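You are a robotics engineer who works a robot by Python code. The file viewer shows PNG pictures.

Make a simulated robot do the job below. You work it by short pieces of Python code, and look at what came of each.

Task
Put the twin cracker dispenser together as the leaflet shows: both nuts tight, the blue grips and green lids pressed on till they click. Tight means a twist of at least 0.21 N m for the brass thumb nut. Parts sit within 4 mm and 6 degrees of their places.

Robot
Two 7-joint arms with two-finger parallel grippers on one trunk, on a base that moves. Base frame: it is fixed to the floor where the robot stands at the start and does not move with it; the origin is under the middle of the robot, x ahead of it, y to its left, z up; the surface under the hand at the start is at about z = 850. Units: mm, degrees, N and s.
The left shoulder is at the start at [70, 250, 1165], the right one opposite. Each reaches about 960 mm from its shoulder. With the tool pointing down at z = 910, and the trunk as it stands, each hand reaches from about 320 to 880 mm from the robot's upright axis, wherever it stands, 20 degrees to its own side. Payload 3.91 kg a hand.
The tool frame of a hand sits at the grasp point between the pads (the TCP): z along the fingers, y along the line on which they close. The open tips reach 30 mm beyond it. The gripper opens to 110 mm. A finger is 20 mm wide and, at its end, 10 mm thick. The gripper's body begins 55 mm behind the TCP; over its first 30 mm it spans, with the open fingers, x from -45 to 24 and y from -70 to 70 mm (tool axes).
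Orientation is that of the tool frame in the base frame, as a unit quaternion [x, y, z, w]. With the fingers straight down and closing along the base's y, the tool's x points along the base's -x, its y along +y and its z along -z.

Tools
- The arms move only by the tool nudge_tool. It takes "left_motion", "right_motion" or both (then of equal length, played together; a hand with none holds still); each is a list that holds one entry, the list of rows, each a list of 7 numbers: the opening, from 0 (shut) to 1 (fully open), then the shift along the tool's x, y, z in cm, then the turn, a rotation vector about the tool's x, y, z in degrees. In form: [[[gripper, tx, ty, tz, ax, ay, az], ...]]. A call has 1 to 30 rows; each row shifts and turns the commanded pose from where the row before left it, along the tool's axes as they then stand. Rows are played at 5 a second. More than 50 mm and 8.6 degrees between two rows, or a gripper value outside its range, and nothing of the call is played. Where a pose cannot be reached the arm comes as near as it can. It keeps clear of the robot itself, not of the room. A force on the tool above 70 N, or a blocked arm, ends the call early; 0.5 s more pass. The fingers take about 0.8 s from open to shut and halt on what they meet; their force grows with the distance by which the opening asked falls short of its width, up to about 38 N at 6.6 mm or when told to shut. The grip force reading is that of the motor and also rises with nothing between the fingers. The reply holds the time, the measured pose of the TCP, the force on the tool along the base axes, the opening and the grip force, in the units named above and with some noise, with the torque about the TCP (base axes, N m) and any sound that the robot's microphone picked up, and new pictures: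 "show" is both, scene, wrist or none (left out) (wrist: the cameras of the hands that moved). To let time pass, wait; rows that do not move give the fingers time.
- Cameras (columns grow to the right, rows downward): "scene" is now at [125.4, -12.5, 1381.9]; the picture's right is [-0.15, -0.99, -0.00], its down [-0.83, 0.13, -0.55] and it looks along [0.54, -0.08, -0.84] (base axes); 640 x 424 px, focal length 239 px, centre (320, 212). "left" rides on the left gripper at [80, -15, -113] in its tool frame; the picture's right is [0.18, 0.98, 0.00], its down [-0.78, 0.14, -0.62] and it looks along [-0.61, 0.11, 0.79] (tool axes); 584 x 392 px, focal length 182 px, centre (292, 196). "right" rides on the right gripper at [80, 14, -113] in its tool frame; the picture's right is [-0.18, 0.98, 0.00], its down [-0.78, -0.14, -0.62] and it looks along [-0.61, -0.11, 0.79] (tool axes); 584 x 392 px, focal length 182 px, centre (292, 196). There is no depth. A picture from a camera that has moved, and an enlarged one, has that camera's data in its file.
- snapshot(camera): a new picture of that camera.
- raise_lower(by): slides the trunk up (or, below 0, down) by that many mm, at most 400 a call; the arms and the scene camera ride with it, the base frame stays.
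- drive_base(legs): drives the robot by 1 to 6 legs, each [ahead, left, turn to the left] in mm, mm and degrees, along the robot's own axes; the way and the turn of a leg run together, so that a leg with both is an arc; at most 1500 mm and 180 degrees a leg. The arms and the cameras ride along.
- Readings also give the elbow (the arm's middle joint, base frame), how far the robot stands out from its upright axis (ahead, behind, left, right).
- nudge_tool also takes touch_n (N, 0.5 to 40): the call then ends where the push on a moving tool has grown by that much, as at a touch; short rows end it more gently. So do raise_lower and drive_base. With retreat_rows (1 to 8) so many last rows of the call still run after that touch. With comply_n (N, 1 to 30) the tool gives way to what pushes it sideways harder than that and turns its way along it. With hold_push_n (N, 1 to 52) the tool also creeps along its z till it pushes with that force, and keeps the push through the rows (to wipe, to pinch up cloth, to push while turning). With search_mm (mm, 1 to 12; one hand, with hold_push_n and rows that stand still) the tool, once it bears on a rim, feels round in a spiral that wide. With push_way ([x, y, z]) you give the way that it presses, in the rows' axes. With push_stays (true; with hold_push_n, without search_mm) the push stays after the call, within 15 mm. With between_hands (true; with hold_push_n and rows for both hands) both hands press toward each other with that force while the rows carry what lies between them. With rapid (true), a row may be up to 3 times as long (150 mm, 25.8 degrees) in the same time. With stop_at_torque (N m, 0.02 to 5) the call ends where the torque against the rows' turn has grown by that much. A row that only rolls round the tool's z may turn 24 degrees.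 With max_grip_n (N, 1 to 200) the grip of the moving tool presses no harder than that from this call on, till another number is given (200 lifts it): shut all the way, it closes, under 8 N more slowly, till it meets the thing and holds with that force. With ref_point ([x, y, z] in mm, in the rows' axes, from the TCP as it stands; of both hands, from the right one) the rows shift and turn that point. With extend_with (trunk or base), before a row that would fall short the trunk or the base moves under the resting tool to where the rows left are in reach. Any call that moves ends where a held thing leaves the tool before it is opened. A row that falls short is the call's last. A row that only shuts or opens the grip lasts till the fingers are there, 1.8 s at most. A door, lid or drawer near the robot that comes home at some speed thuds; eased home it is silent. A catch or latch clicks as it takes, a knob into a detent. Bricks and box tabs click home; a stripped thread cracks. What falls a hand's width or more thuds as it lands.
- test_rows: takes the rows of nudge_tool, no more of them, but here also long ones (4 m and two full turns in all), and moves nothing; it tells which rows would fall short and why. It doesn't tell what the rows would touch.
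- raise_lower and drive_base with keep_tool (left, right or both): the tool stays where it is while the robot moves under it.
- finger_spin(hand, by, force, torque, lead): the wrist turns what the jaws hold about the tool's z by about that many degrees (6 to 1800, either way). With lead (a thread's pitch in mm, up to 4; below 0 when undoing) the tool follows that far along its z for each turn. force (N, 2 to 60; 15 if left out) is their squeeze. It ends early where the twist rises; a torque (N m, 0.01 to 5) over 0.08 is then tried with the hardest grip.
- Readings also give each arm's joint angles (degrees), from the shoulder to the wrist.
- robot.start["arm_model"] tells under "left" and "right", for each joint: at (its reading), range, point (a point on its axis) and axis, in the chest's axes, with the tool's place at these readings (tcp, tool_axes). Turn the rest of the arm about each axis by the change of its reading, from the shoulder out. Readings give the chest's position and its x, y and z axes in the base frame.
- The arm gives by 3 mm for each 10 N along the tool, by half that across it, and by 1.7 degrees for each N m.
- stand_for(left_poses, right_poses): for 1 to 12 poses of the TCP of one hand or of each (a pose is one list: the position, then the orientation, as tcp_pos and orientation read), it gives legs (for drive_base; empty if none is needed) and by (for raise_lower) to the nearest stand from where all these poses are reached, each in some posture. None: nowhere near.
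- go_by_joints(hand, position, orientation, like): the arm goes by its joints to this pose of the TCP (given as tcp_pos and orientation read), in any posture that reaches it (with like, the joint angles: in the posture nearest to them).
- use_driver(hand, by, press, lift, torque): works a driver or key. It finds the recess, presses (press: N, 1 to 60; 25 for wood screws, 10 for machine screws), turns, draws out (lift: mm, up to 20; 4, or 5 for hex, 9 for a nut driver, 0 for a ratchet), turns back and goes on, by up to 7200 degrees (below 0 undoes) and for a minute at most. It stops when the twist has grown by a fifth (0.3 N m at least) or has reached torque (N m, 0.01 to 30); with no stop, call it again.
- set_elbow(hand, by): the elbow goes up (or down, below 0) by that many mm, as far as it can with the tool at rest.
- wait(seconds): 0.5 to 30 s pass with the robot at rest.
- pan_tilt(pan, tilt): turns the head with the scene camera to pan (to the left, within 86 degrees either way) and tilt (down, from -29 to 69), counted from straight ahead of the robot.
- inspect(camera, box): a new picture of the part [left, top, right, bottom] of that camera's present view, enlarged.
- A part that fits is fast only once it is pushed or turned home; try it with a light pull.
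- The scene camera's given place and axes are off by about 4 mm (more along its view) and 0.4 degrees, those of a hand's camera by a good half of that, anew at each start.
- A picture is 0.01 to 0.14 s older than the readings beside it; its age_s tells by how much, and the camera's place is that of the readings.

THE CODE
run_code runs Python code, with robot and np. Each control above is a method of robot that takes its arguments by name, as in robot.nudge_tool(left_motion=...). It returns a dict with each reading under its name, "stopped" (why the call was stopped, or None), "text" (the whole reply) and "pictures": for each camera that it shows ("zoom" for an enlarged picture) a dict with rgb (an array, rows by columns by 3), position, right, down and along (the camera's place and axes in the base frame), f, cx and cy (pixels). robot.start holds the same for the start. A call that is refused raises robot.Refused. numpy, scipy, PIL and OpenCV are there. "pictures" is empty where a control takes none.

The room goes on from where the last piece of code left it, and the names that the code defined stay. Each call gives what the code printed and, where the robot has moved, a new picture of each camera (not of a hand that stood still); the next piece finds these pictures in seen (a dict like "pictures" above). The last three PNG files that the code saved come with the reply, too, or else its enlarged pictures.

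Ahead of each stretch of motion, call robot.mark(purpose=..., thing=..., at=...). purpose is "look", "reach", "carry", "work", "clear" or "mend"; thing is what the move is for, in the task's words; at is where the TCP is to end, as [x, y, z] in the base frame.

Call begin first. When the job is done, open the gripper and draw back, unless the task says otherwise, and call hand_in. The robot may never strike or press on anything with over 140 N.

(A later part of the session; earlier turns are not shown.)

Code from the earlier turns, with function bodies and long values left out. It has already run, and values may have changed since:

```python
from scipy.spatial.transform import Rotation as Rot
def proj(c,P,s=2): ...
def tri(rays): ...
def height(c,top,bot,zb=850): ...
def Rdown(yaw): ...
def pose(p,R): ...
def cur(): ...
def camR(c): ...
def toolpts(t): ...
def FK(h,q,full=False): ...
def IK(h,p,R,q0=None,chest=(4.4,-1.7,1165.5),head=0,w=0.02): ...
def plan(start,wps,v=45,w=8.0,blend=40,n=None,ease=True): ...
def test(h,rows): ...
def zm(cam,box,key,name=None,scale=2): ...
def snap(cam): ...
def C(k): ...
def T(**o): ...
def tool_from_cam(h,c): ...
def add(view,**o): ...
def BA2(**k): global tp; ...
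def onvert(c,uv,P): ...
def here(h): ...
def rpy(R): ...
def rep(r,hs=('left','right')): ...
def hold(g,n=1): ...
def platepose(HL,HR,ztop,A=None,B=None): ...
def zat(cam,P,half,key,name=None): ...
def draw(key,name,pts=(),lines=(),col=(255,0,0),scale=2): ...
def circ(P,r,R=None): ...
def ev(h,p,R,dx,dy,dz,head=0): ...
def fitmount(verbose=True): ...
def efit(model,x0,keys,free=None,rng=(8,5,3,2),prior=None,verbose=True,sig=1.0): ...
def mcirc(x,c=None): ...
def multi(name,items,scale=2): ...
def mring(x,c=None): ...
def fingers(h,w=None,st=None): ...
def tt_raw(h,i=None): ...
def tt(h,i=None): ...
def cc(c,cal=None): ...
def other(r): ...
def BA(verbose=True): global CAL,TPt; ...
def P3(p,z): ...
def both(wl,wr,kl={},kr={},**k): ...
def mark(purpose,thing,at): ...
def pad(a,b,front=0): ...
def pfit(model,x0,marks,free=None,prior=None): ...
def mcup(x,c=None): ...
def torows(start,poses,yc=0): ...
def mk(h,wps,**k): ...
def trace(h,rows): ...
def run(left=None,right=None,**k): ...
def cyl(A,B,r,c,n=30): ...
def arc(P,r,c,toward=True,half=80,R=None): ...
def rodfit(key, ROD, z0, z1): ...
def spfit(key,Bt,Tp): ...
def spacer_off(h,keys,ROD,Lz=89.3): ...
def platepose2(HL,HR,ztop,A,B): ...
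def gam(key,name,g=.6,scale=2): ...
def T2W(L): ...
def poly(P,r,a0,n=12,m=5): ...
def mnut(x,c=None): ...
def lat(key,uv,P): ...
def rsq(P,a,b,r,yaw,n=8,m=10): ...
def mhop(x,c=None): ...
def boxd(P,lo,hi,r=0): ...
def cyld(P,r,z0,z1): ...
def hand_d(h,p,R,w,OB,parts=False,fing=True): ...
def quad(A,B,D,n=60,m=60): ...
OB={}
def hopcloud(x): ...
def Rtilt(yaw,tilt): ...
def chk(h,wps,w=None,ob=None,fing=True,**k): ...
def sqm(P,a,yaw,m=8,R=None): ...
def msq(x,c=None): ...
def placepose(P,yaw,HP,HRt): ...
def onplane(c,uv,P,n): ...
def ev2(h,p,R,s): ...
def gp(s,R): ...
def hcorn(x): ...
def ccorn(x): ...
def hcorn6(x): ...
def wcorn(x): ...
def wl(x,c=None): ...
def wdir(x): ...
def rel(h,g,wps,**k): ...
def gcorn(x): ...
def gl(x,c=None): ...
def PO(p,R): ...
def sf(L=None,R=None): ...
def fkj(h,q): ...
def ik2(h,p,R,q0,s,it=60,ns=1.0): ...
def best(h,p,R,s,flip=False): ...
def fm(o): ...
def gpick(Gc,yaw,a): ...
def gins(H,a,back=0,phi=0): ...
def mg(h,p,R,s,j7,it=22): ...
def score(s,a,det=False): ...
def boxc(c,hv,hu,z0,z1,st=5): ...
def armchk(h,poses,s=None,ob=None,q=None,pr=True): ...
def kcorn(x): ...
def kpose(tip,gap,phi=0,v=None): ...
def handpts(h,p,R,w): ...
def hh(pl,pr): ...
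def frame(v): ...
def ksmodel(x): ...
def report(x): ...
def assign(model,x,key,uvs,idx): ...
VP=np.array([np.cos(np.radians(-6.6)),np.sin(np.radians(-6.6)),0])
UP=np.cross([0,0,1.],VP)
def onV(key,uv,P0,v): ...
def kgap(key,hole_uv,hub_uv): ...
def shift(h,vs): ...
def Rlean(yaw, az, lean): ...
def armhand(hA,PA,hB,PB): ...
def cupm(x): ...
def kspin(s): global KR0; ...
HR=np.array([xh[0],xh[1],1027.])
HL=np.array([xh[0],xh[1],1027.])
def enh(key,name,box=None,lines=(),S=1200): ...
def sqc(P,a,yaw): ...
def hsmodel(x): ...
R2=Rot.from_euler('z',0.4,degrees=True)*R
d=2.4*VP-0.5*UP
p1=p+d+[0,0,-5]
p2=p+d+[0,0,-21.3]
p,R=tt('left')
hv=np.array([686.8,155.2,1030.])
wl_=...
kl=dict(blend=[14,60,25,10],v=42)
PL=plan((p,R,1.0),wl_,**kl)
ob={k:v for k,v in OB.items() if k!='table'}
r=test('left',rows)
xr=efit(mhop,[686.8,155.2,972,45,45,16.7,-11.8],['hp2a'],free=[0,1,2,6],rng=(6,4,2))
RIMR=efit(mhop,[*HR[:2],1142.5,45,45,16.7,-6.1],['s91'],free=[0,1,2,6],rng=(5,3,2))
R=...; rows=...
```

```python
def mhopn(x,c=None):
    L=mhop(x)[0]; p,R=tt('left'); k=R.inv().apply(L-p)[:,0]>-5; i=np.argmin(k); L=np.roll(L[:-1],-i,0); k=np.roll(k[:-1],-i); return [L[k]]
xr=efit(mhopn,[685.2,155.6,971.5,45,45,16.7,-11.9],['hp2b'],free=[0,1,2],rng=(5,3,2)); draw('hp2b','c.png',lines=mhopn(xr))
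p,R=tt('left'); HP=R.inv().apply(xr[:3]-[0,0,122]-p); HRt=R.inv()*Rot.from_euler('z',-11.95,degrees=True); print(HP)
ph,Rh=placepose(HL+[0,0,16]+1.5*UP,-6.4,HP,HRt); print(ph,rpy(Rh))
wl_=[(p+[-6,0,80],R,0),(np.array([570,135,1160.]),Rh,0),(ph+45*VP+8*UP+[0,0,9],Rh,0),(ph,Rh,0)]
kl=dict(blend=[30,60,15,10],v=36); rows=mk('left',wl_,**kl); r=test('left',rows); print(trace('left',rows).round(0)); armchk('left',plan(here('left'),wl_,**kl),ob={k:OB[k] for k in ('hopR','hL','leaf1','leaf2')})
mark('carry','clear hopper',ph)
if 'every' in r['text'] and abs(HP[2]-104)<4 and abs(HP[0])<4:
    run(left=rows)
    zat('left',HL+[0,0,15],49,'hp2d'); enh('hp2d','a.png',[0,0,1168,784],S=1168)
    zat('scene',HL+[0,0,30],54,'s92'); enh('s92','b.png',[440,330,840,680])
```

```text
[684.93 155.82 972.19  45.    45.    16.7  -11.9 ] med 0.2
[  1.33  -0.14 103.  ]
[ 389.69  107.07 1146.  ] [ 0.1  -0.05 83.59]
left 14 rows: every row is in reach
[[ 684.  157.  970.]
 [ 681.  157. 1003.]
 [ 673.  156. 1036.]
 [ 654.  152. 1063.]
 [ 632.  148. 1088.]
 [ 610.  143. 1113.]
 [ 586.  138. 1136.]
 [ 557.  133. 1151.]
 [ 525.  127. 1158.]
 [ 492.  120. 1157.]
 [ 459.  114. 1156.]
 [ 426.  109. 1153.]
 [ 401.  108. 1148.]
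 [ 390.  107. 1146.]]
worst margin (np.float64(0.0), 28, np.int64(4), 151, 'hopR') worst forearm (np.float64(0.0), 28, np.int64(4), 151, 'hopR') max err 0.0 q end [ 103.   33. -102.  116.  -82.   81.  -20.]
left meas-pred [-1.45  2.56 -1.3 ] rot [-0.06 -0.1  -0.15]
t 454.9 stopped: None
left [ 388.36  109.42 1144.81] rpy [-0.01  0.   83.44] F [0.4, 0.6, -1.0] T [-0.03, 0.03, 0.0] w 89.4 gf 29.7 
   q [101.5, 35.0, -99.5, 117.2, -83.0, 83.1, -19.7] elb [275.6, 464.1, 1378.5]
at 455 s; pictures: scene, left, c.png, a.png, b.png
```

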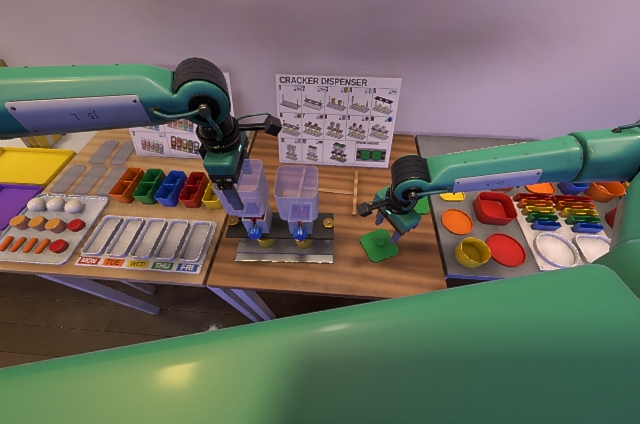

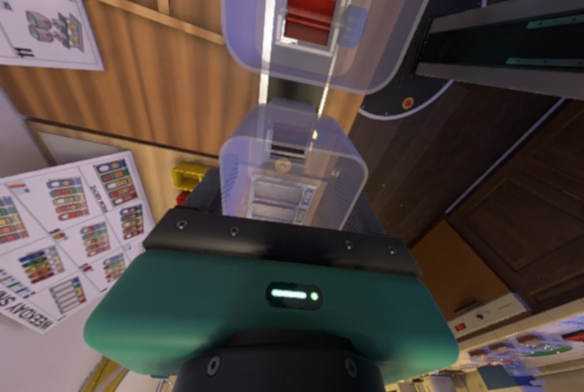

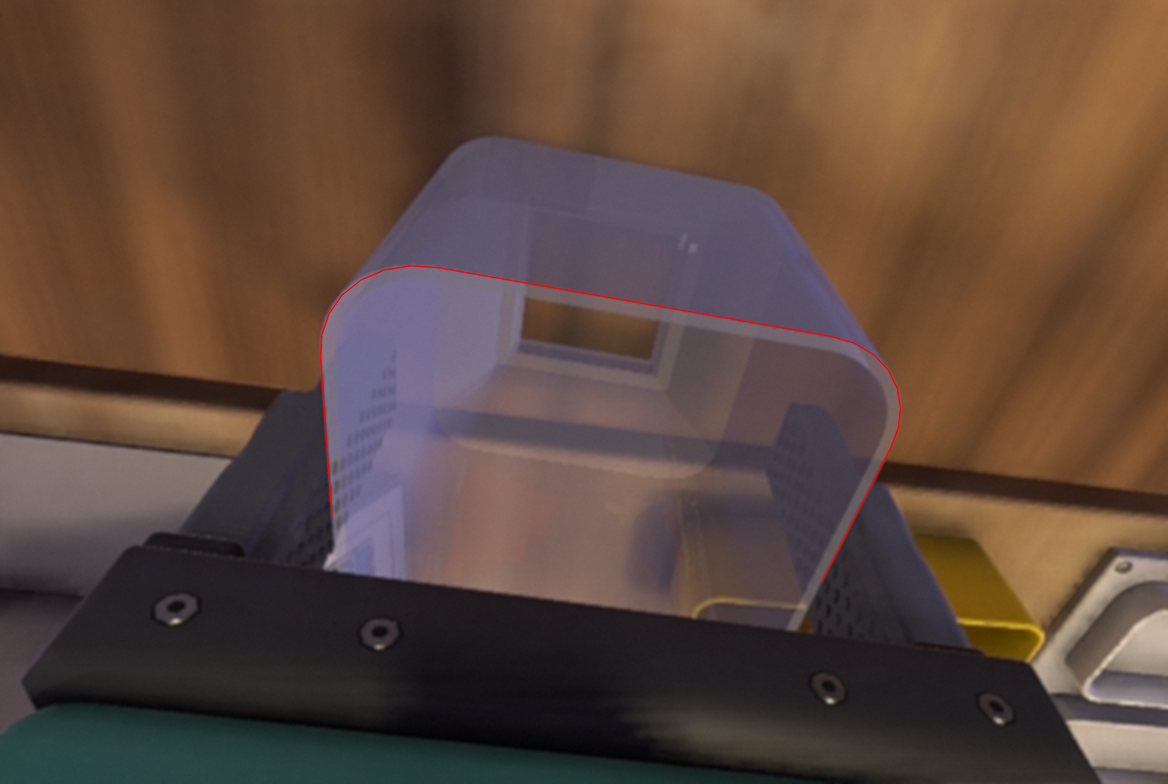

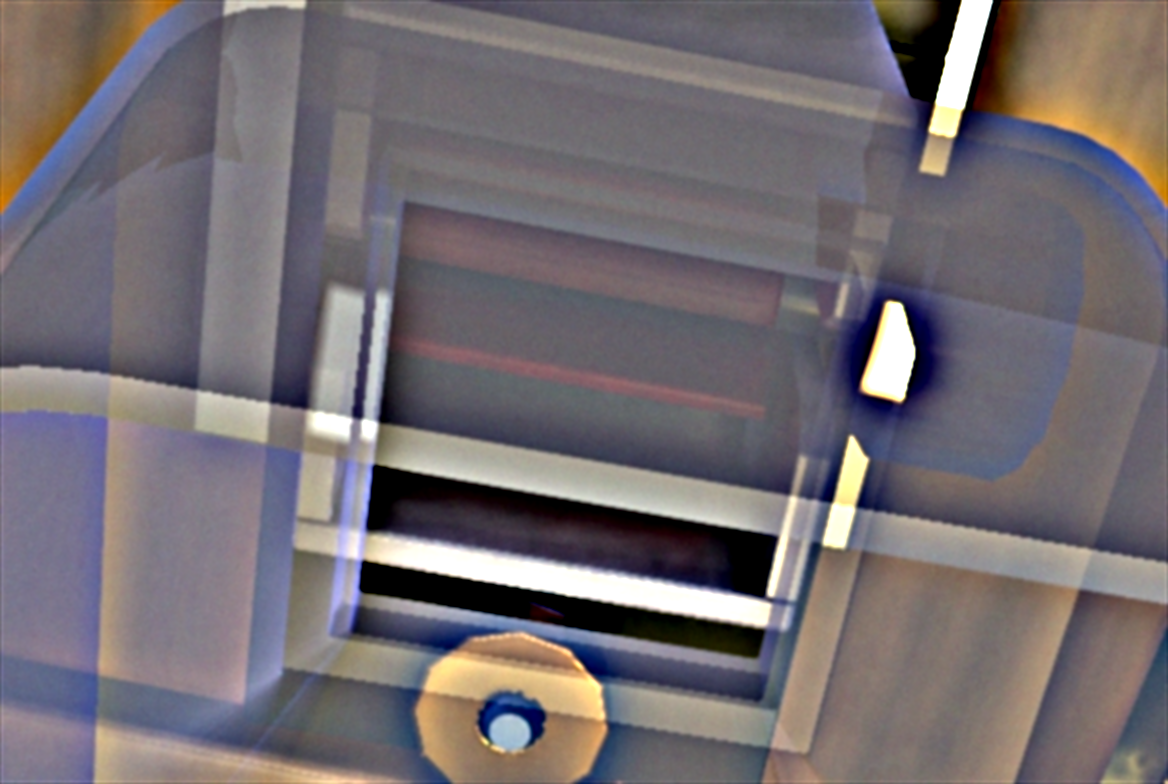

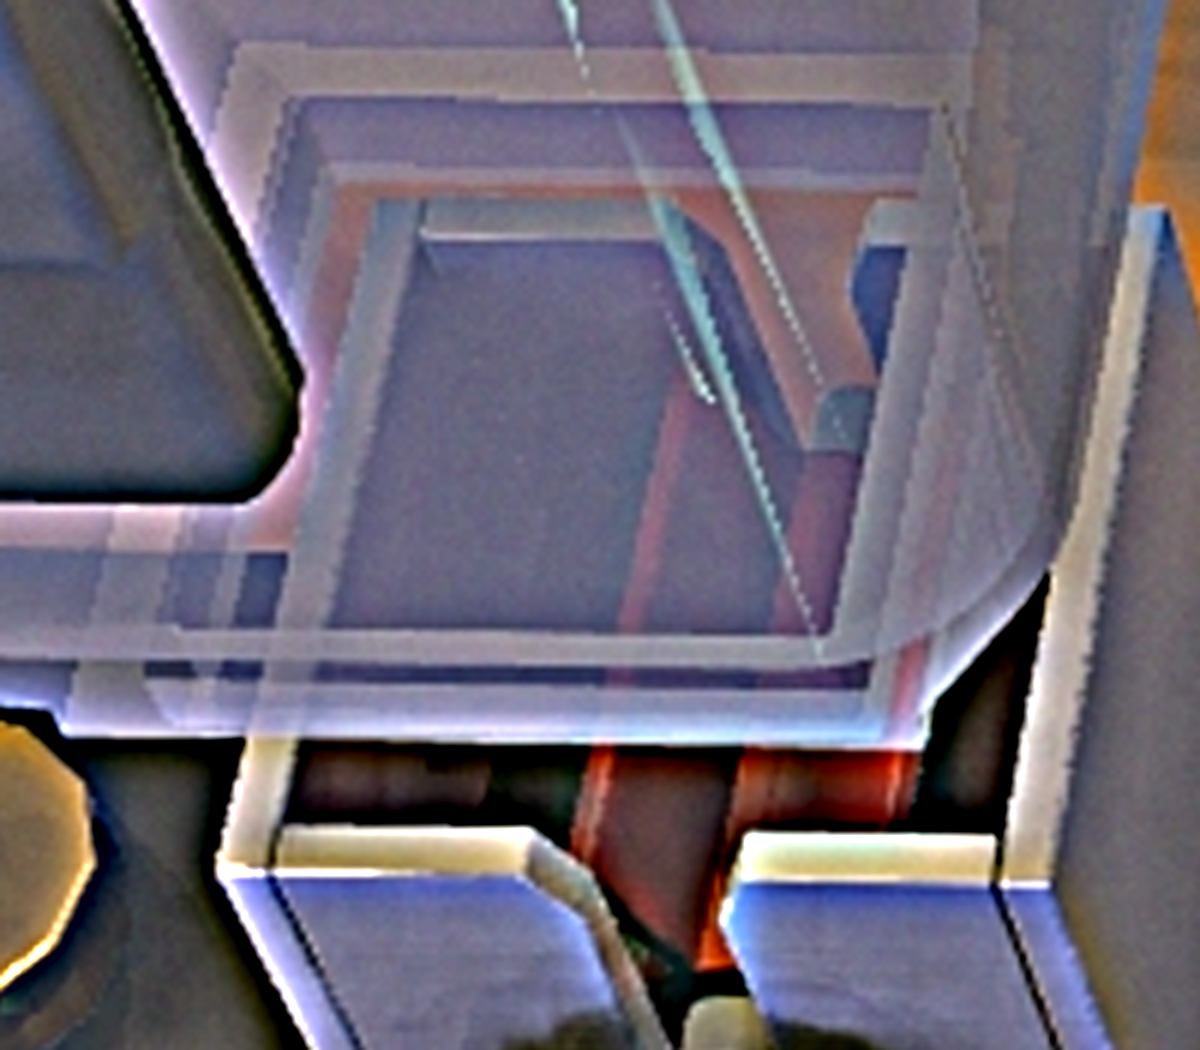

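```python
cv_=lambda x,y:(440+x/3,330+y/3)
p,R=tt('left'); x0=np.array([*(p+R.apply(HP)+[0,0,6]),-6.5,29.0,*HL,-6.4,0,0,0])
ms=[('s92',1,cv_(58,737)),('s92',0,cv_(921,750)),('s92',2,cv_(240,42)),('s92',5,cv_(216,874)),('s92',4,cv_(1052,886)),('s92',7,cv_(1165,206)),('s92',6,cv_(372,198))]
ml=[('hp2d',22,(284,667)),('hp2d',21,(808,754)),('hp2d',26,(294,549)),('hp2d',29,(600,599)),('hp2d',25,(788,630)),('hp2d',30,(326,290))]
x=pfit(hsmodel,x0,ms+ml,prior=[3,3,3,1,.2,1,1,.5,1,1,1,1]); d=x[5:8]-x[:3]; print('housing-shoulder V,U,z',d@VP,d@UP,d[2],'yaw',x[8]-x[3]); print(x0[:3])
M=hsmodel(x); enh('hp2d','a.png',[0,0,1168,784],S=1168,lines=M[32:36]+[(q,(0,255,0)) for q in M[28:32]])
```

```text
[ 387.68  108.58 1047.6    -6.76   29.06  389.05  104.31 1026.92   -6.49   -0.01    0.61   -0.34] res [-0.1 -0.6  0.5  0.5 -1.1 -0.3  0.2 -0.3 -1.4 -0.1  0.2  0.9  1.6  0.   0.4 -0.4 -0.3 -0.1  3.5 -0.6  0.3  0.5  1.1  3.9 -0.2  0.2 -0.1 -0.3  0.3
 -0.3 -0.  -0.2 -0.1 -0.   0.6 -0.3]
housing-shoulder V,U,z 1.8468538936096144 -4.0829386809745545 -20.67854069553846 yaw 0.273179556622015
[ 388.35  108.07 1047.81]
at 455 s; pictures: a.png
```

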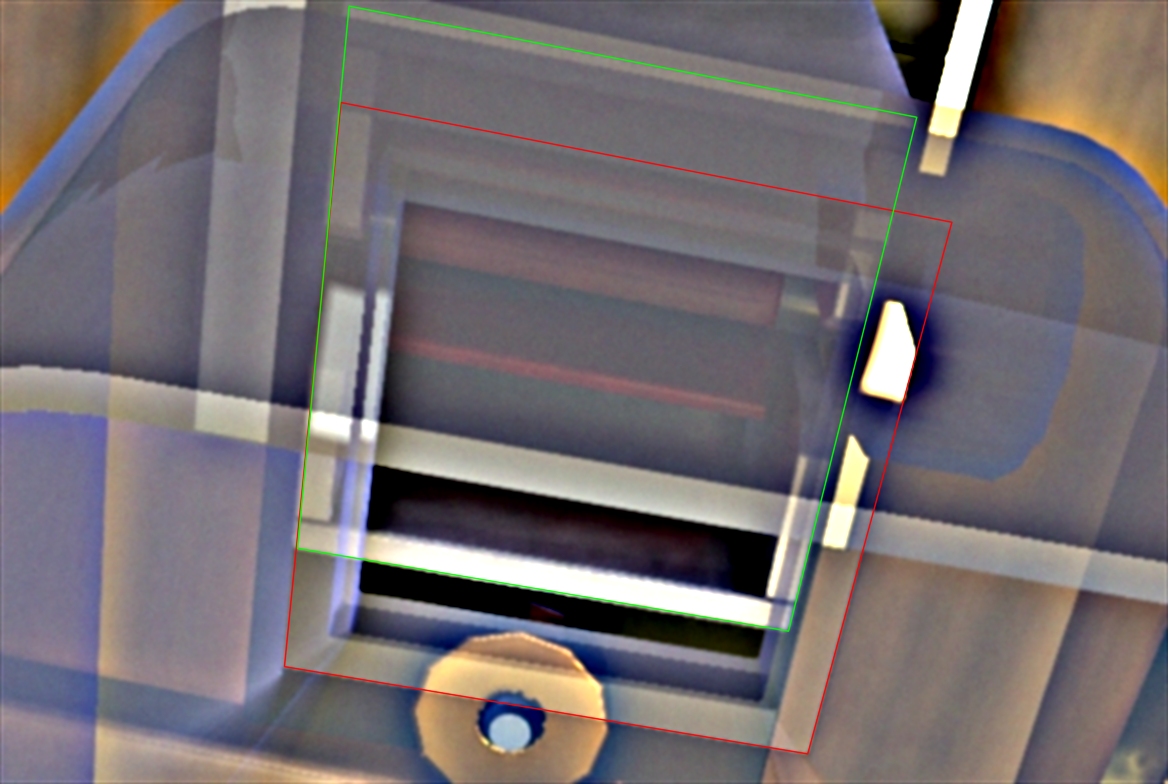

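```python
p,R=tt('left'); d=1.5*VP-3.6*UP
p1=p+d+[0,0,-6]; p2=p+d+[0,0,-22.0]
mark('carry','clear hopper',p2)
rows=mk('left',[(p1,R,0),(p2,R,0)],v=3.5,blend=1)
run(left=rows,touch_n=4)
zat('scene',HL+[0,0,30],54,'s93','b.png'); enh('s93','a.png',[440,330,840,680])
print(p2)
```

```text
left meas-pred [-0.09 -0.12  2.22] rot [-0.03  0.06 -0.02]
t 457.4 stopped: stopped in row 9 (left hand): the force on the tool changed by as much as was asked; the commanded pose now lies on the row's line, as far along as the tool got
left [ 389.34  105.55 1125.03] rpy [ 0.05  0.04 83.42] F [-0.2, 0.0, -0.1] T [-0.02, -0.01, 0.0] w 89.4 gf 30.4 
   q [99.6, 34.3, -100.5, 116.9, -85.3, 81.8, -19.2] elb [285.5, 460.4, 1368.9]
[ 389.43  105.67 1122.81]
at 457 s; pictures: scene, left, b.png, a.png
```

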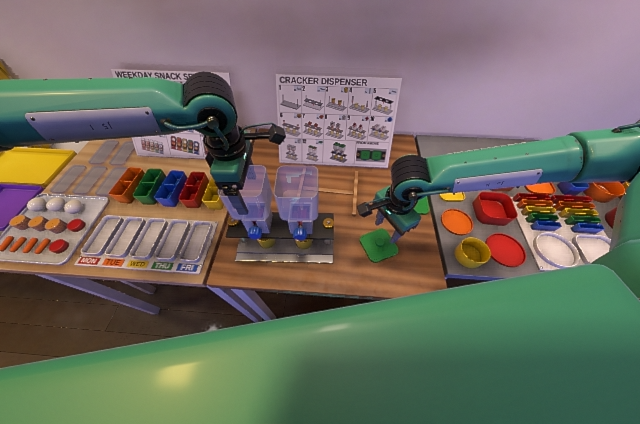

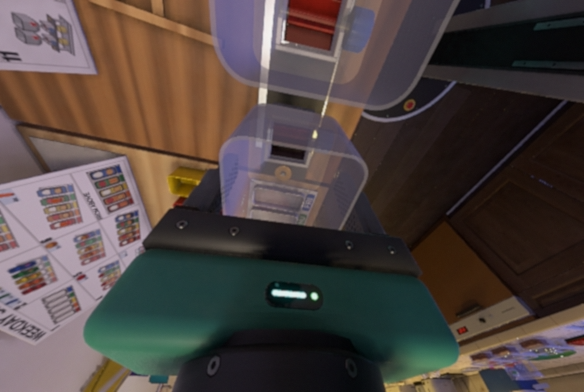

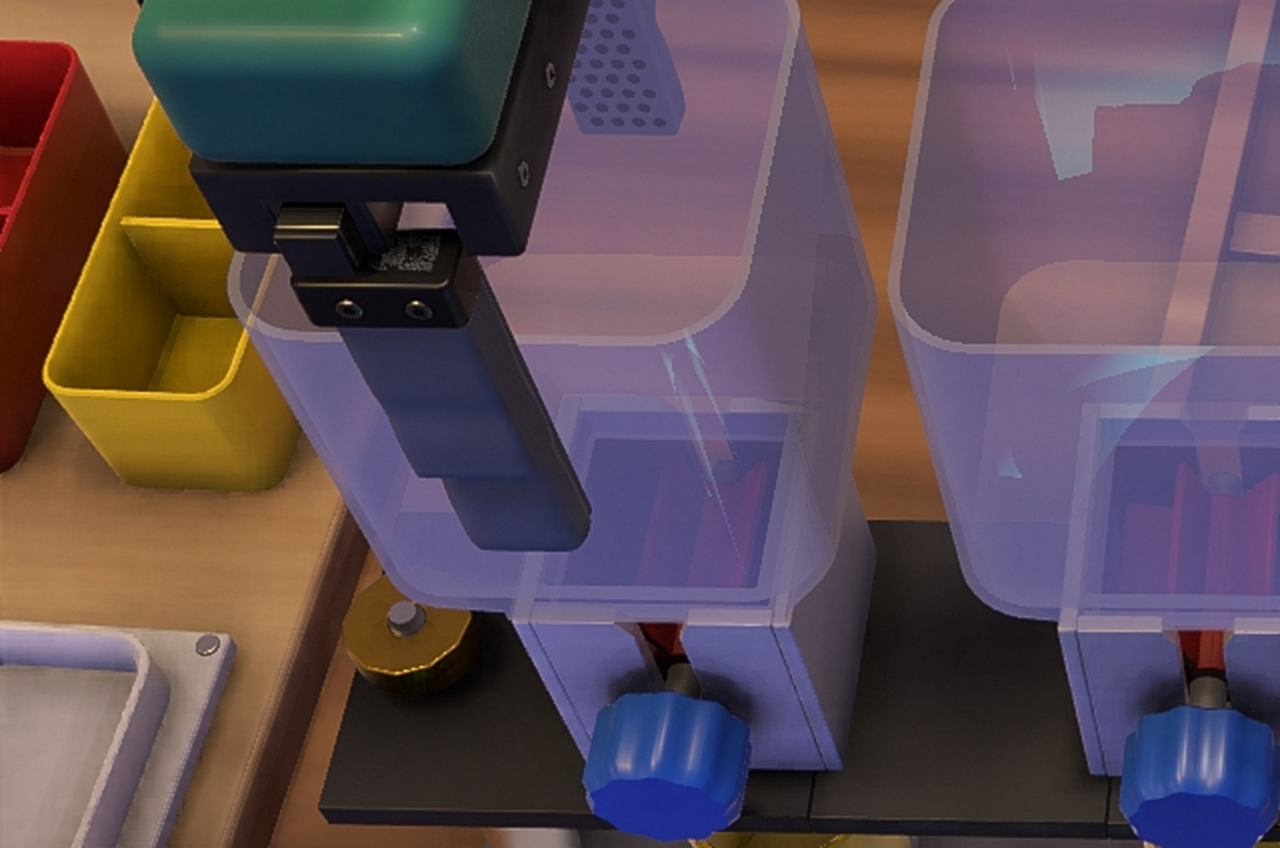

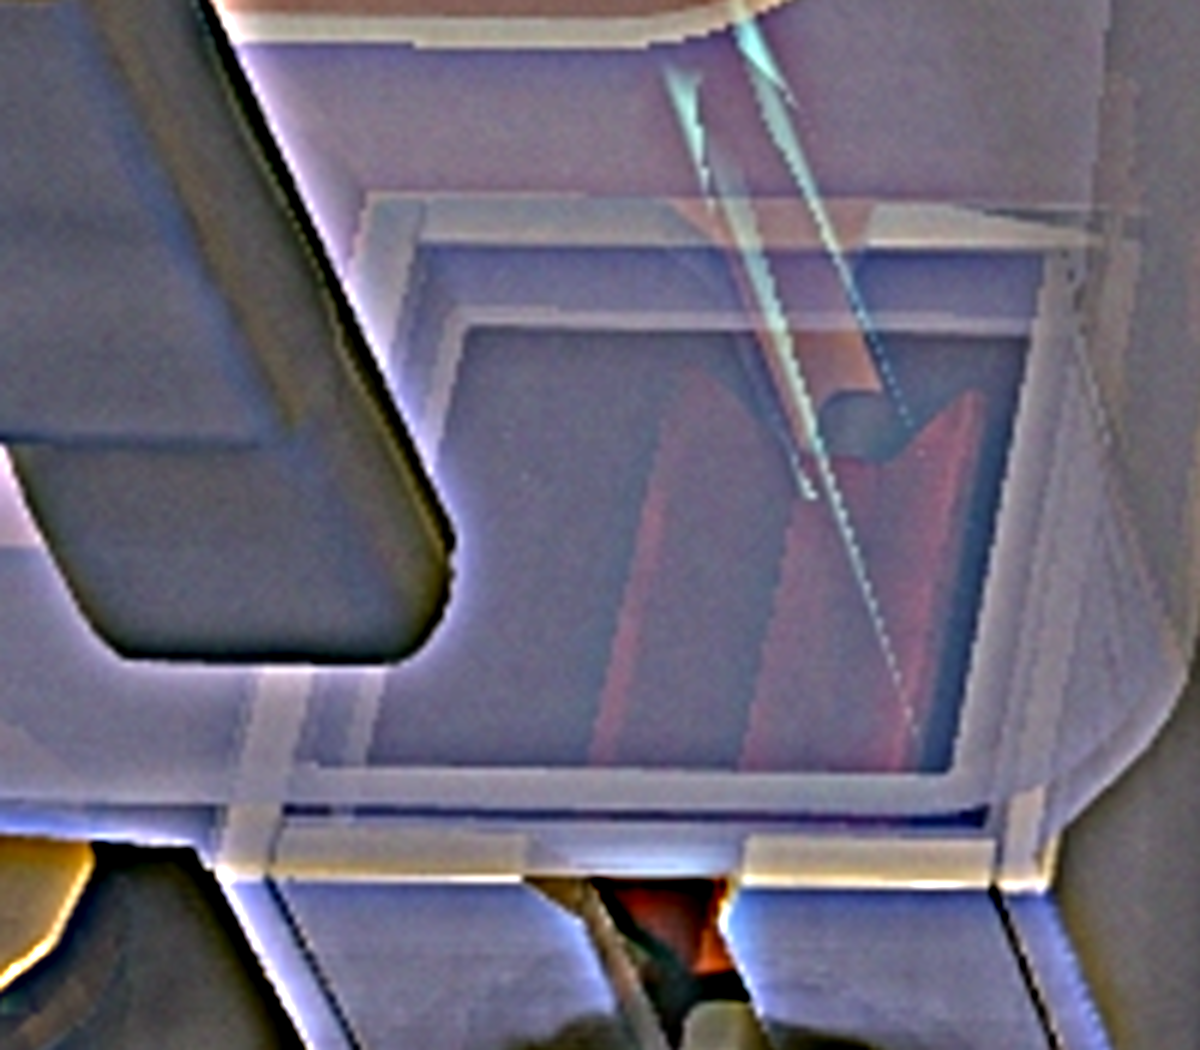

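```python
zat('scene',[346,-234.5,865],54,'s94','b.png')
def lidm(x,c=None):
    # cx,cy,ztop,yaw,half groove,r groove,half outer,r outer,knob z,knob r
    return [rsq([x[0],x[1],x[2]],x[4],x[4],x[5],x[3]),rsq([x[0],x[1],x[2]-0.7],x[6],x[6],x[7],x[3]),circ([x[0],x[1],x[8]],x[9]),rsq([x[0],x[1],849.5],x[6],x[6],x[7],x[3])]
mg_=[('l1b',0,uv) for uv in [(440,177),(580,173),(740,167),(795,220),(788,330),(777,480),(690,559),(480,563),(416,520),(398,390),(379,245),(393,196),(780,183),(435,552)]]
mg_+=[('l1b',1,uv) for uv in [(828,230),(816,370),(805,480),(700,579),(470,584),(392,520),(368,370),(347,240),(416,565)]]
mg_+=[('l1a',0,uv) for uv in [(207,150),(220,215),(300,370),(385,535),(430,562),(490,535),(700,378),(860,250),(914,130),(895,15),(280,15)]]
mg_+=[('s71b',0,uv) for uv in [(718,544),(600,624),(505,712),(550,790),(830,650),(918,775)]]
x=pfit(lidm,[346,-234.5,860,32,41,11,47.5,18,876,13],mg_,free=[0,1,2,3,4,5,6,7]); L1x=x
multi('a.png',[(k,lidm(x)) for k in ('l1b','s94','s71b','l1a')])
```

```text
[ 347.15 -234.98  859.46   16.42   41.36   12.62   47.83   19.38  876.     13.  ] res [-1.6 -2.5 -1.4  0.5  1.5  3.4  2.7  1.  -0.9 -1.4 -1.9 -0.9  2.   1.8  1.1  3.2  3.5  0.4 -0.1 -3.7 -3.8 -1.9  1.4  1.6 -0.5 -0.6 -0.4 -2.2 -4.
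 -1.4 -3.1  0.   3.2  4.2 -1.4 -6.   1.   3.9 -0.7  2.6]
at 457 s; pictures: b.png, a.png
```

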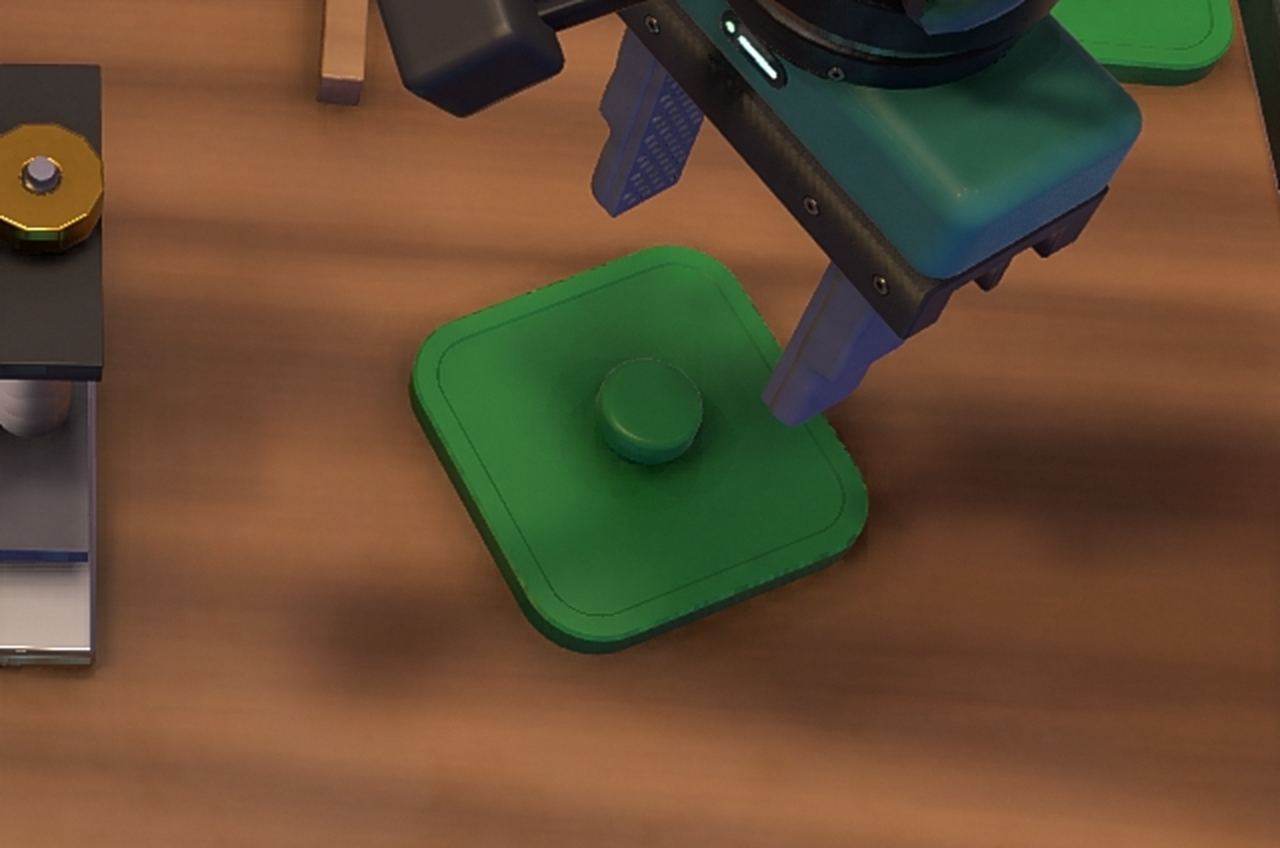

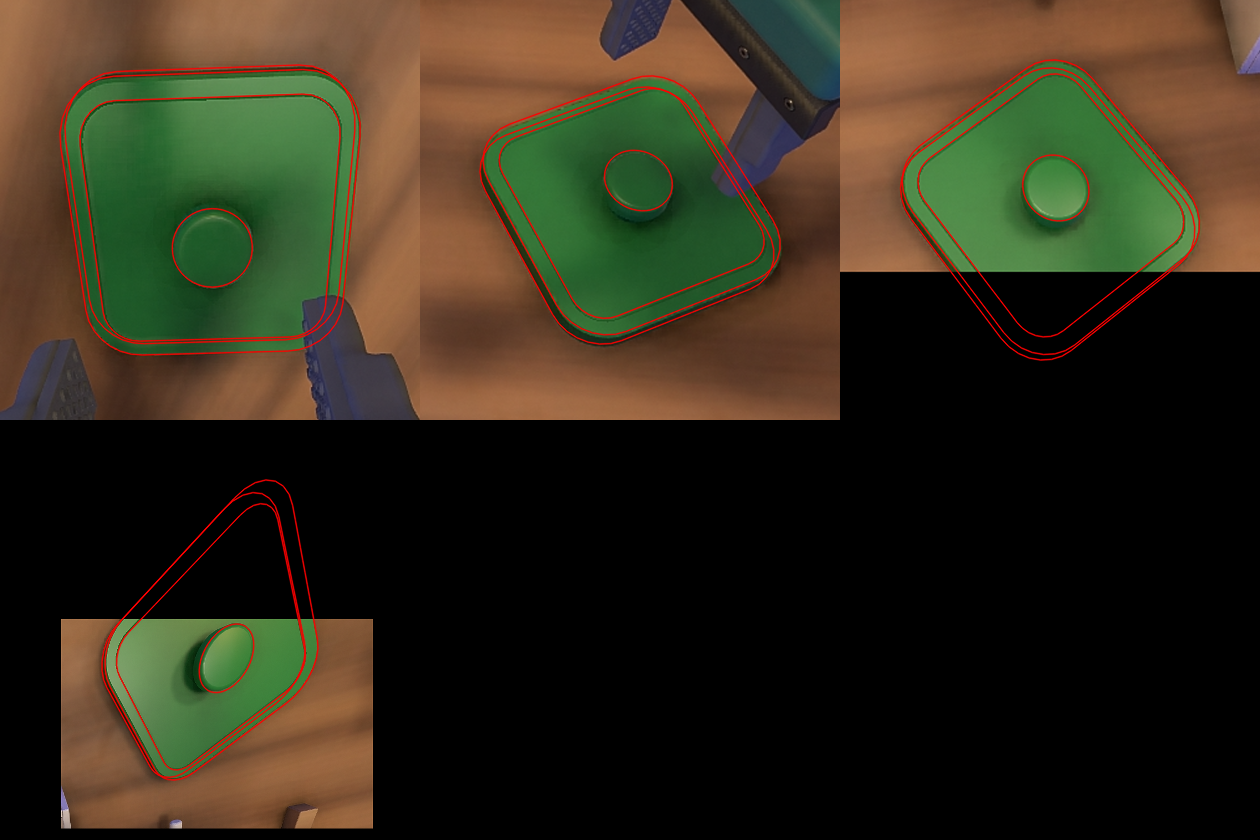

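```python
mo=[m_ for m_ in mg_ if m_[0]=='l1b']
x=pfit(lidm,L1x,mo,free=[0,1,2,3]); 
pl,Rl=tt('left'); sL=(pl,Rl,1.0)
wl_=[(pl+[0,0,45]+45*UP,Rl,1.0),(np.array([330,380,1180.]),Rdown(90),1.0)]
OB['hopL']=np.vstack([rsq([HL[0],HL[1],z],45,45,16.7,-6.4) for z in (1060,1080,1100,1120,1143)]); OB.pop('hop2',None)
kl=dict(blend=[14,30],v=40); PL=plan(sL,wl_,**kl); print([hand_d('left',a,b,110,{k:OB[k] for k in('hopL','hopR')}) for a,b,g in PL])
L=rel('left',1.0,wl_,**kl)
P=np.array([x[0],x[1],x[2]+33.5]); R=Rdown(x[3]-90)
R_=mk('right',[(P+[0,0,30],R,0.42),(P+[0,0,2],R,0.38)],v=18,blend=10,n=len(L)); L,R_=pad(L,R_)
r=robot.test_rows(left_motion=[L],right_motion=[R_]); print(r['text'])
mark('reach','green lid',P)
run(left=L,right=R_)
zat('right',[347,-235,860],130,'l1c','a.png')
zat('scene',(HR+HL)/2+[0,0,80],64,'s95','b.png')
```

```text
[ 347.64 -235.06  859.78   16.61   41.36   12.62   47.83   19.38  876.     13.  ] res [ 0.5 -0.9 -0.6 -1.4 -0.8  0.9  1.6 -0.8  0.9  0.4 -0.2  1.8  1.1  1.9 -0.9  0.8  1.  -0.7 -1.7 -2.  -2.1 -0.2  1.4]
[9.9, 9.8, 28.1, 63.9, 101.6, 139.3, 159.6, 176.5, 999]
every row is in reach
left meas-pred [ 0.62  0.15 -3.26] rot [-0.24 -0.35  0.39]
right meas-pred [0.18 0.31 0.2 ] rot [0.21 0.27 0.07]
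t 460.7 stopped: None
left [ 330.57  380.14 1177.01] rpy [-0.35  0.24 90.39] F [0.2, -0.3, 0.2] T [0.01, 0.0, 0.0] w 110.1 gf 0.1 
   q [106.6, 76.9, -99.6, 124.2, -83.3, 92.8, -46.5] elb [42.4, 619.0, 1345.3]
right [ 347.77 -234.83  895.43] rpy [ -0.2    0.28 -73.32] F [0.3, 0.3, 0.8] T [-0.06, -0.02, 0.03] w 41.9 gf 0.1 
   q [74.1, 53.4, -111.3, 121.0, -117.4, 66.7, -27.7] elb [263.3, -563.7, 1244.2]
at 461 s; pictures: scene, right, left, a.png, b.png
```

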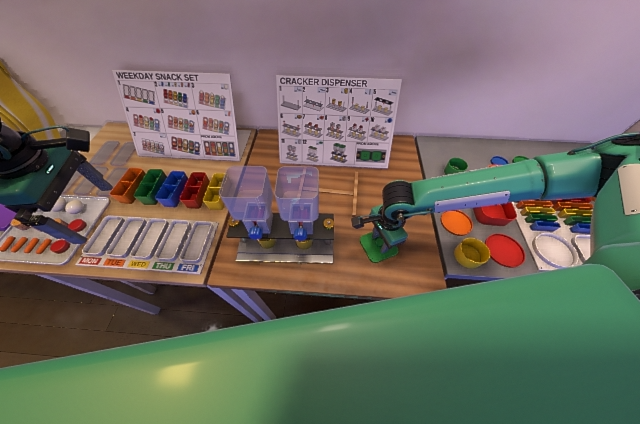

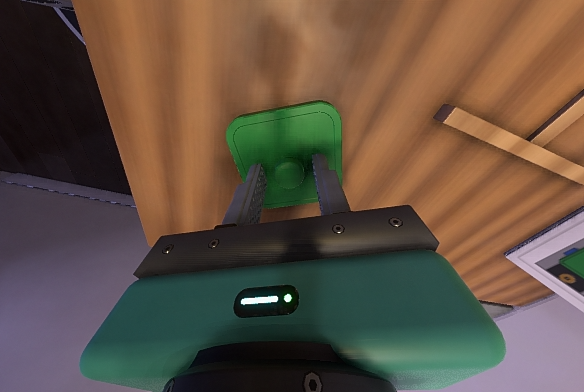

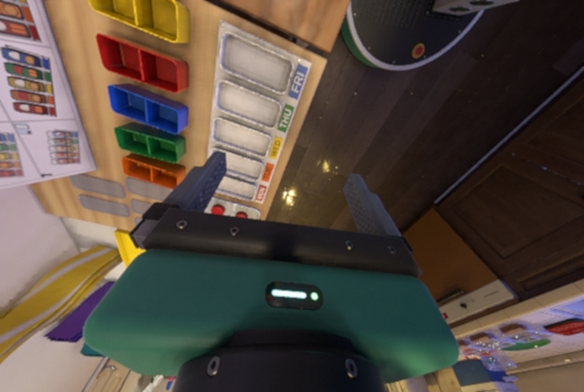

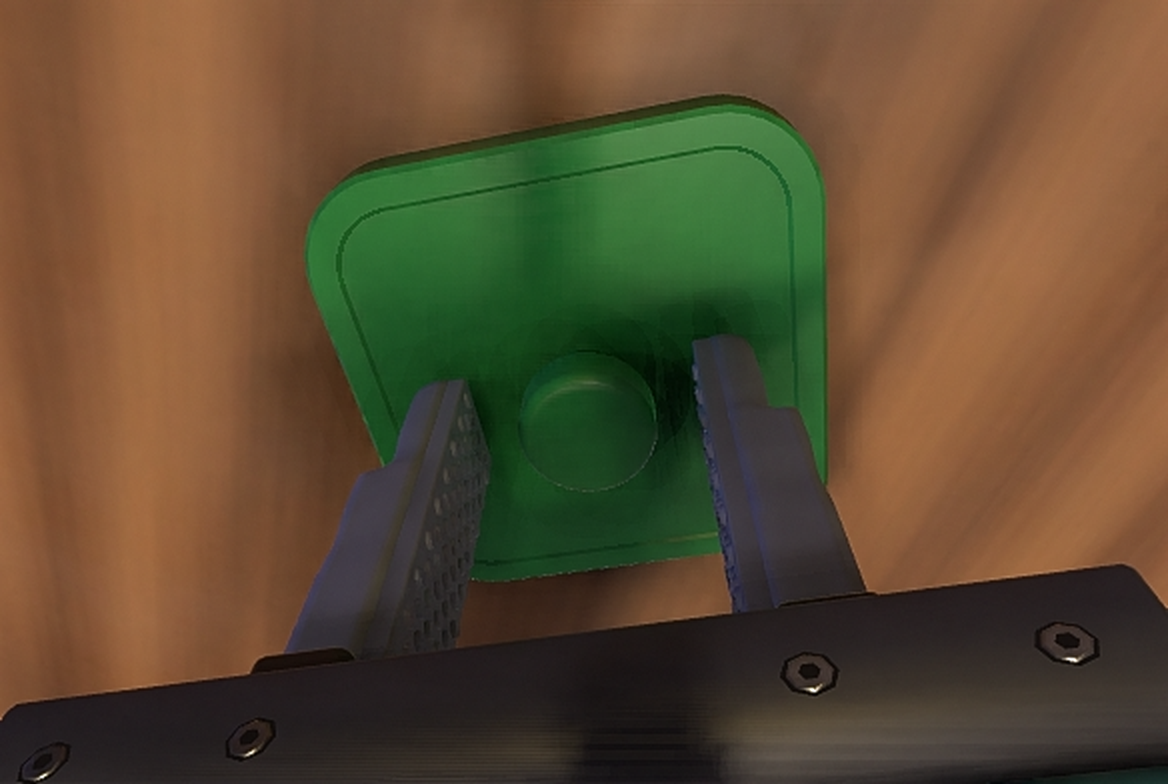

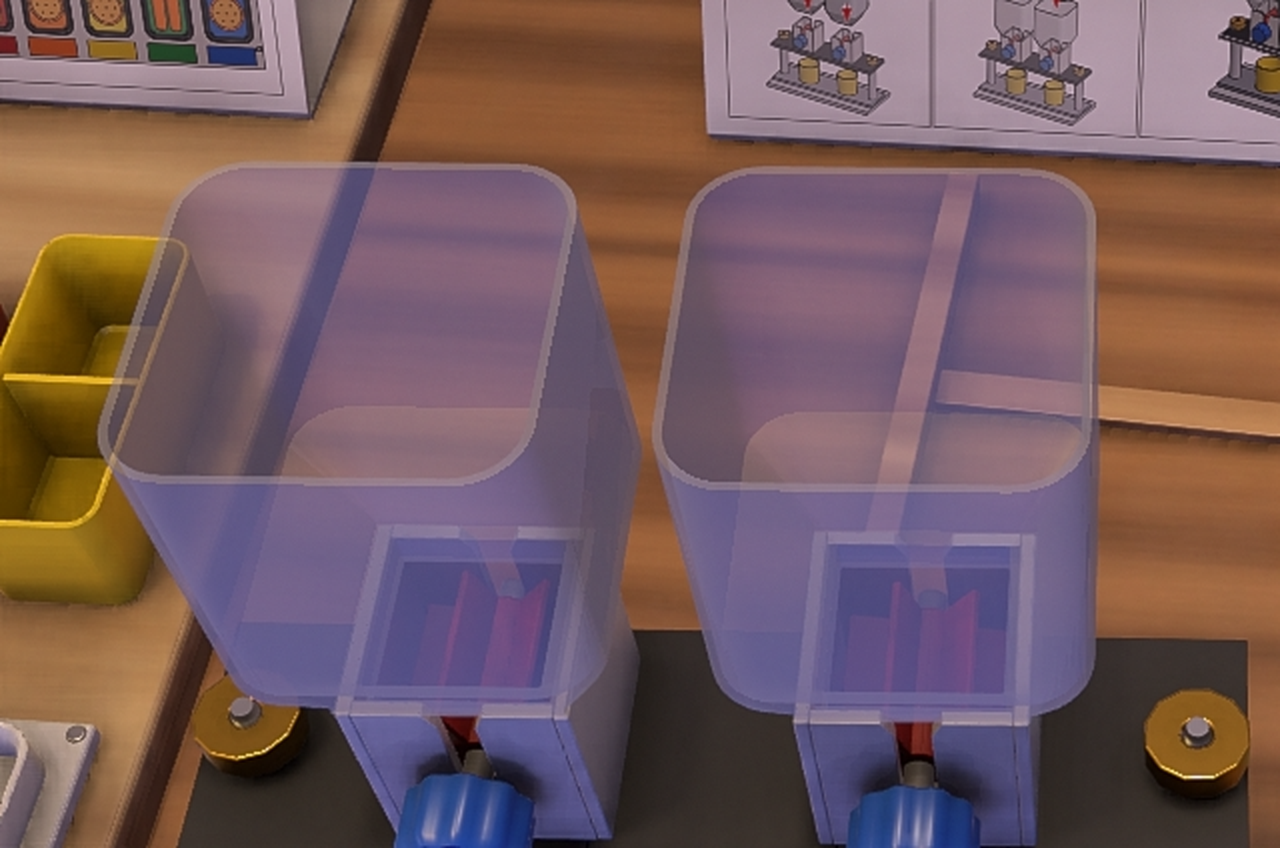

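```python
mo=[('l1c',0,uv) for uv in [(338,265),(350,232),(385,208),(540,180),(715,147),(770,160),(791,200),(794,300),(796,400),(345,305),(370,380),(390,437),(480,564),(600,550),(715,536)]]+[('l1c',1,uv) for uv in [(826,220),(827,350),(828,460),(305,255),(330,335),(382,465),(490,581),(600,569),(715,555)]]
x=pfit(lidm,L1x,mo,free=[0,1,2,3]); p,R=tt('right'); print('lid in tool',R.inv().apply(x[:3]-p)); L1c=x
RIML=efit(mhop,[*HL[:2],1143.5,45,45,16.7,-6.4],['s95'],free=[0,1,2,6],rng=(5,3,2))
RIMR=efit(mhop,[*HR[:2],1143.5,45,45,16.7,-6.1],['s95'],free=[0,1,2,6],rng=(5,3,2)); draw('s95','a.png',lines=mhop(RIML)+mhop(RIMR))
```

```text
[ 347.75 -234.86  859.66   16.33   41.36   12.62   47.83   19.38  876.     13.  ] res [-0.9 -3.2 -0.5 -0.9  0.5  3.6  2.1  0.6 -0.6  2.4  5.6  7.1  0.7 -0.7  0.3 -1.3 -1.  -0.6 -2.4 -3.2 -2.6 -1.7 -1.2 -0.5]
lid in tool [-0.19  0.1  35.77]
[ 388.36  104.39 1143.5    45.     45.     16.7    -6.37] med 0.22
[ 375.63   -8.77 1143.65   45.     45.     16.7    -6.17] med 0.22
at 461 s; pictures: a.png
```

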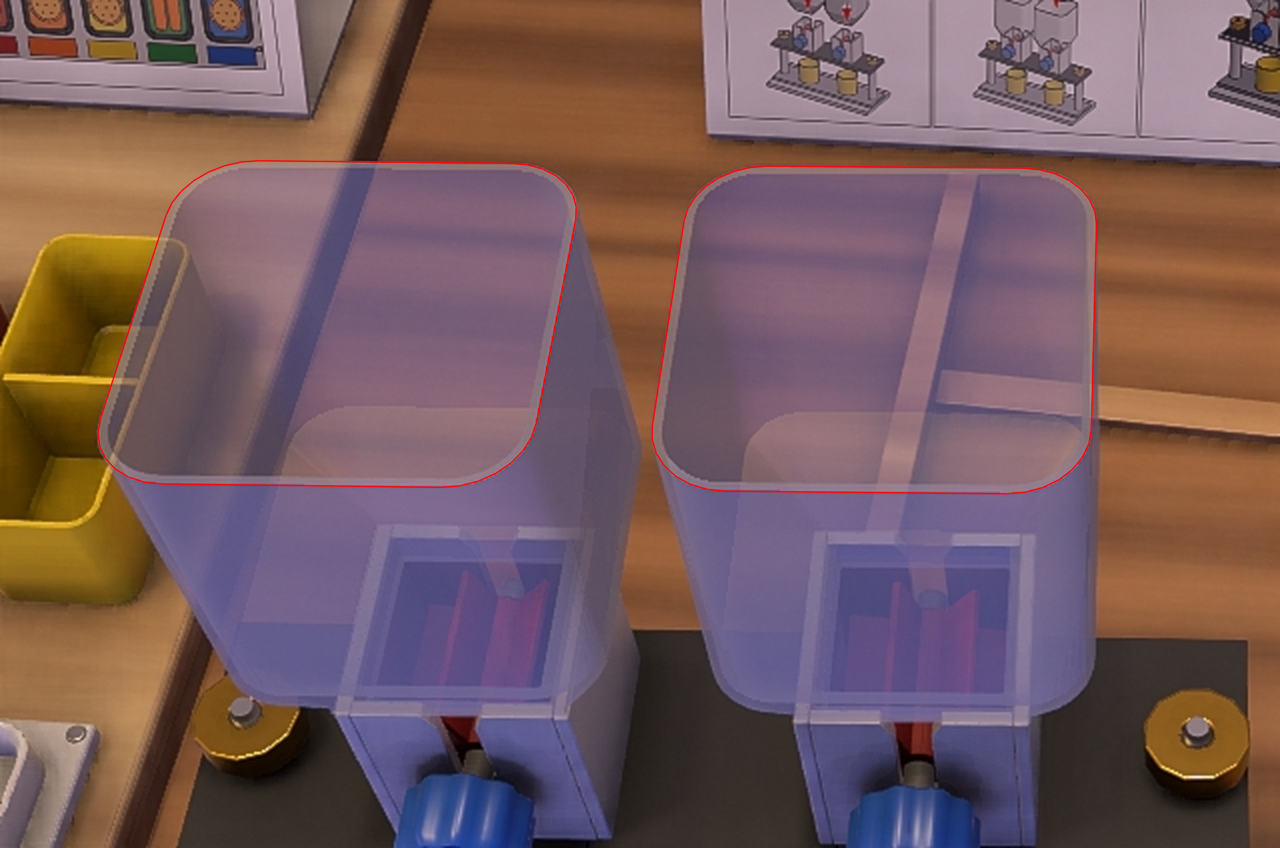

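```python
p,R=tt('right')
mark('reach','green lid',p+[0,0,-3])
run(right=[[0.3,0,0,0.3,0,0,0]]+hold(0,2),max_grip_n=200)
p,R=tt('right'); HP=R.inv().apply(L1c[:3]-p); HP[1]=0; HRt=R.inv()*Rot.from_euler('z',L1c[3],degrees=True); print(HP)
ph,Rh=placepose(RIML[:3]+[0,0,24]-8*UP,-6.37,HP,HRt); print(ph,rpy(Rh))
wr=[(p+[0,4,150],R,0),(np.array([352,-205,1222.]),Rh,0),(ph-40*UP+[0,0,14],Rh,0),(ph,Rh,0)]
kr=dict(blend=[30,75,20,10],v=40); rows=mk('right',wr,**kr); r=test('right',rows); print(trace('right',rows).round(0)); PR=plan(here('right'),wr,**kr); armchk('right',PR)
print([hh(here('left'),b)[0] for b in PR][-3:])
```

```text
right meas-pred [-0.84 -0.07  1.15] rot [-0.05 -0.15  0.06]
t 461.8 stopped: None
right [ 347.15 -234.87  893.26] rpy [ -0.06   0.19 -73.26] F [-0.3, -0.2, 5.0] T [-0.01, 0.21, -0.01] w 23.5 gf 37.9 
   q [73.9, 53.3, -111.3, 120.7, -117.7, 66.6, -27.7] elb [263.2, -564.4, 1241.6]
[-0.27  0.   33.59]
[ 387.49   96.6  1201.09] [ -0.06   0.19 -95.97]
right 17 rows: every row is in reach
[[ 347. -234.  913.]
 [ 347. -233.  952.]
 [ 347. -232.  991.]
 [ 347. -231. 1031.]
 [ 348. -227. 1070.]
 [ 349. -221. 1108.]
 [ 350. -216. 1147.]
 [ 352. -204. 1184.]
 [ 355. -177. 1211.]
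 [ 360. -139. 1220.]
 [ 364. -100. 1219.]
 [ 369.  -61. 1218.]
 [ 374.  -22. 1217.]
 [ 378.   17. 1216.]
 [ 383.   56. 1214.]
 [ 386.   84. 1206.]
 [ 387.   97. 1201.]]
worst margin (np.float64(0.0), 12, np.int64(4), 176, 'hopR') worst forearm (np.float64(0.0), 19, np.int64(4), 128, 'hopR') max err 0.0 q end [106.   7. -96.  97. -75.  84.   9.]
[111.6, 86.2, 75.2]
at 462 s; pictures: scene, right
```

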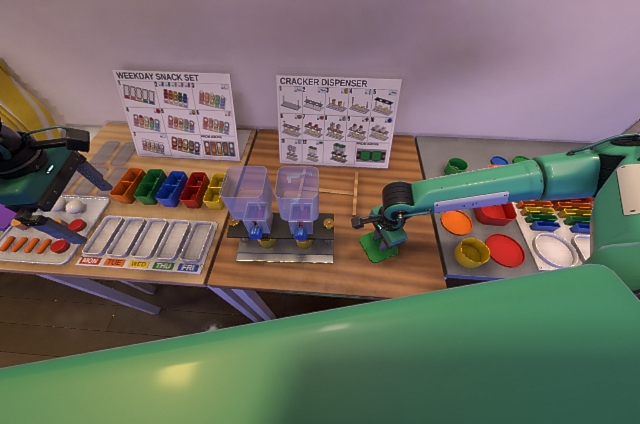

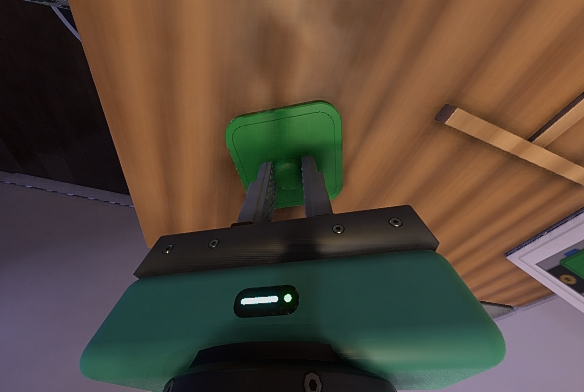

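```python
mark('carry','green lid',ph)
run(right=rows)
zat('right',RIML[:3]+[0,0,20],130,'l1d','a.png')
zat('scene',RIML[:3]+[0,0,10],54,'s96','b.png')
zat('left',RIML[:3]+[0,0,10],60,'l1e','c.png')
```

```text
right meas-pred [ -41.8  -318.69  -89.88] rot [ 0.12 -0.3  14.28]
t 463.7 stopped: stopped in row 8 (right hand): the held thing left the tool; the commanded pose is now the measured one
right [ 345.7  -222.1  1111.21] rpy [  0.24   0.31 -81.69] F [-0.2, 0.1, 0.0] T [0.08, 0.06, -0.01] w 0.1 gf 29.6 
   q [93.8, 57.7, -96.8, 133.1, -91.3, 85.6, -19.0] elb [255.5, -580.5, 1328.1]
    ['heard: thud']
at 464 s; pictures: scene, right, a.png, b.png, c.png
```

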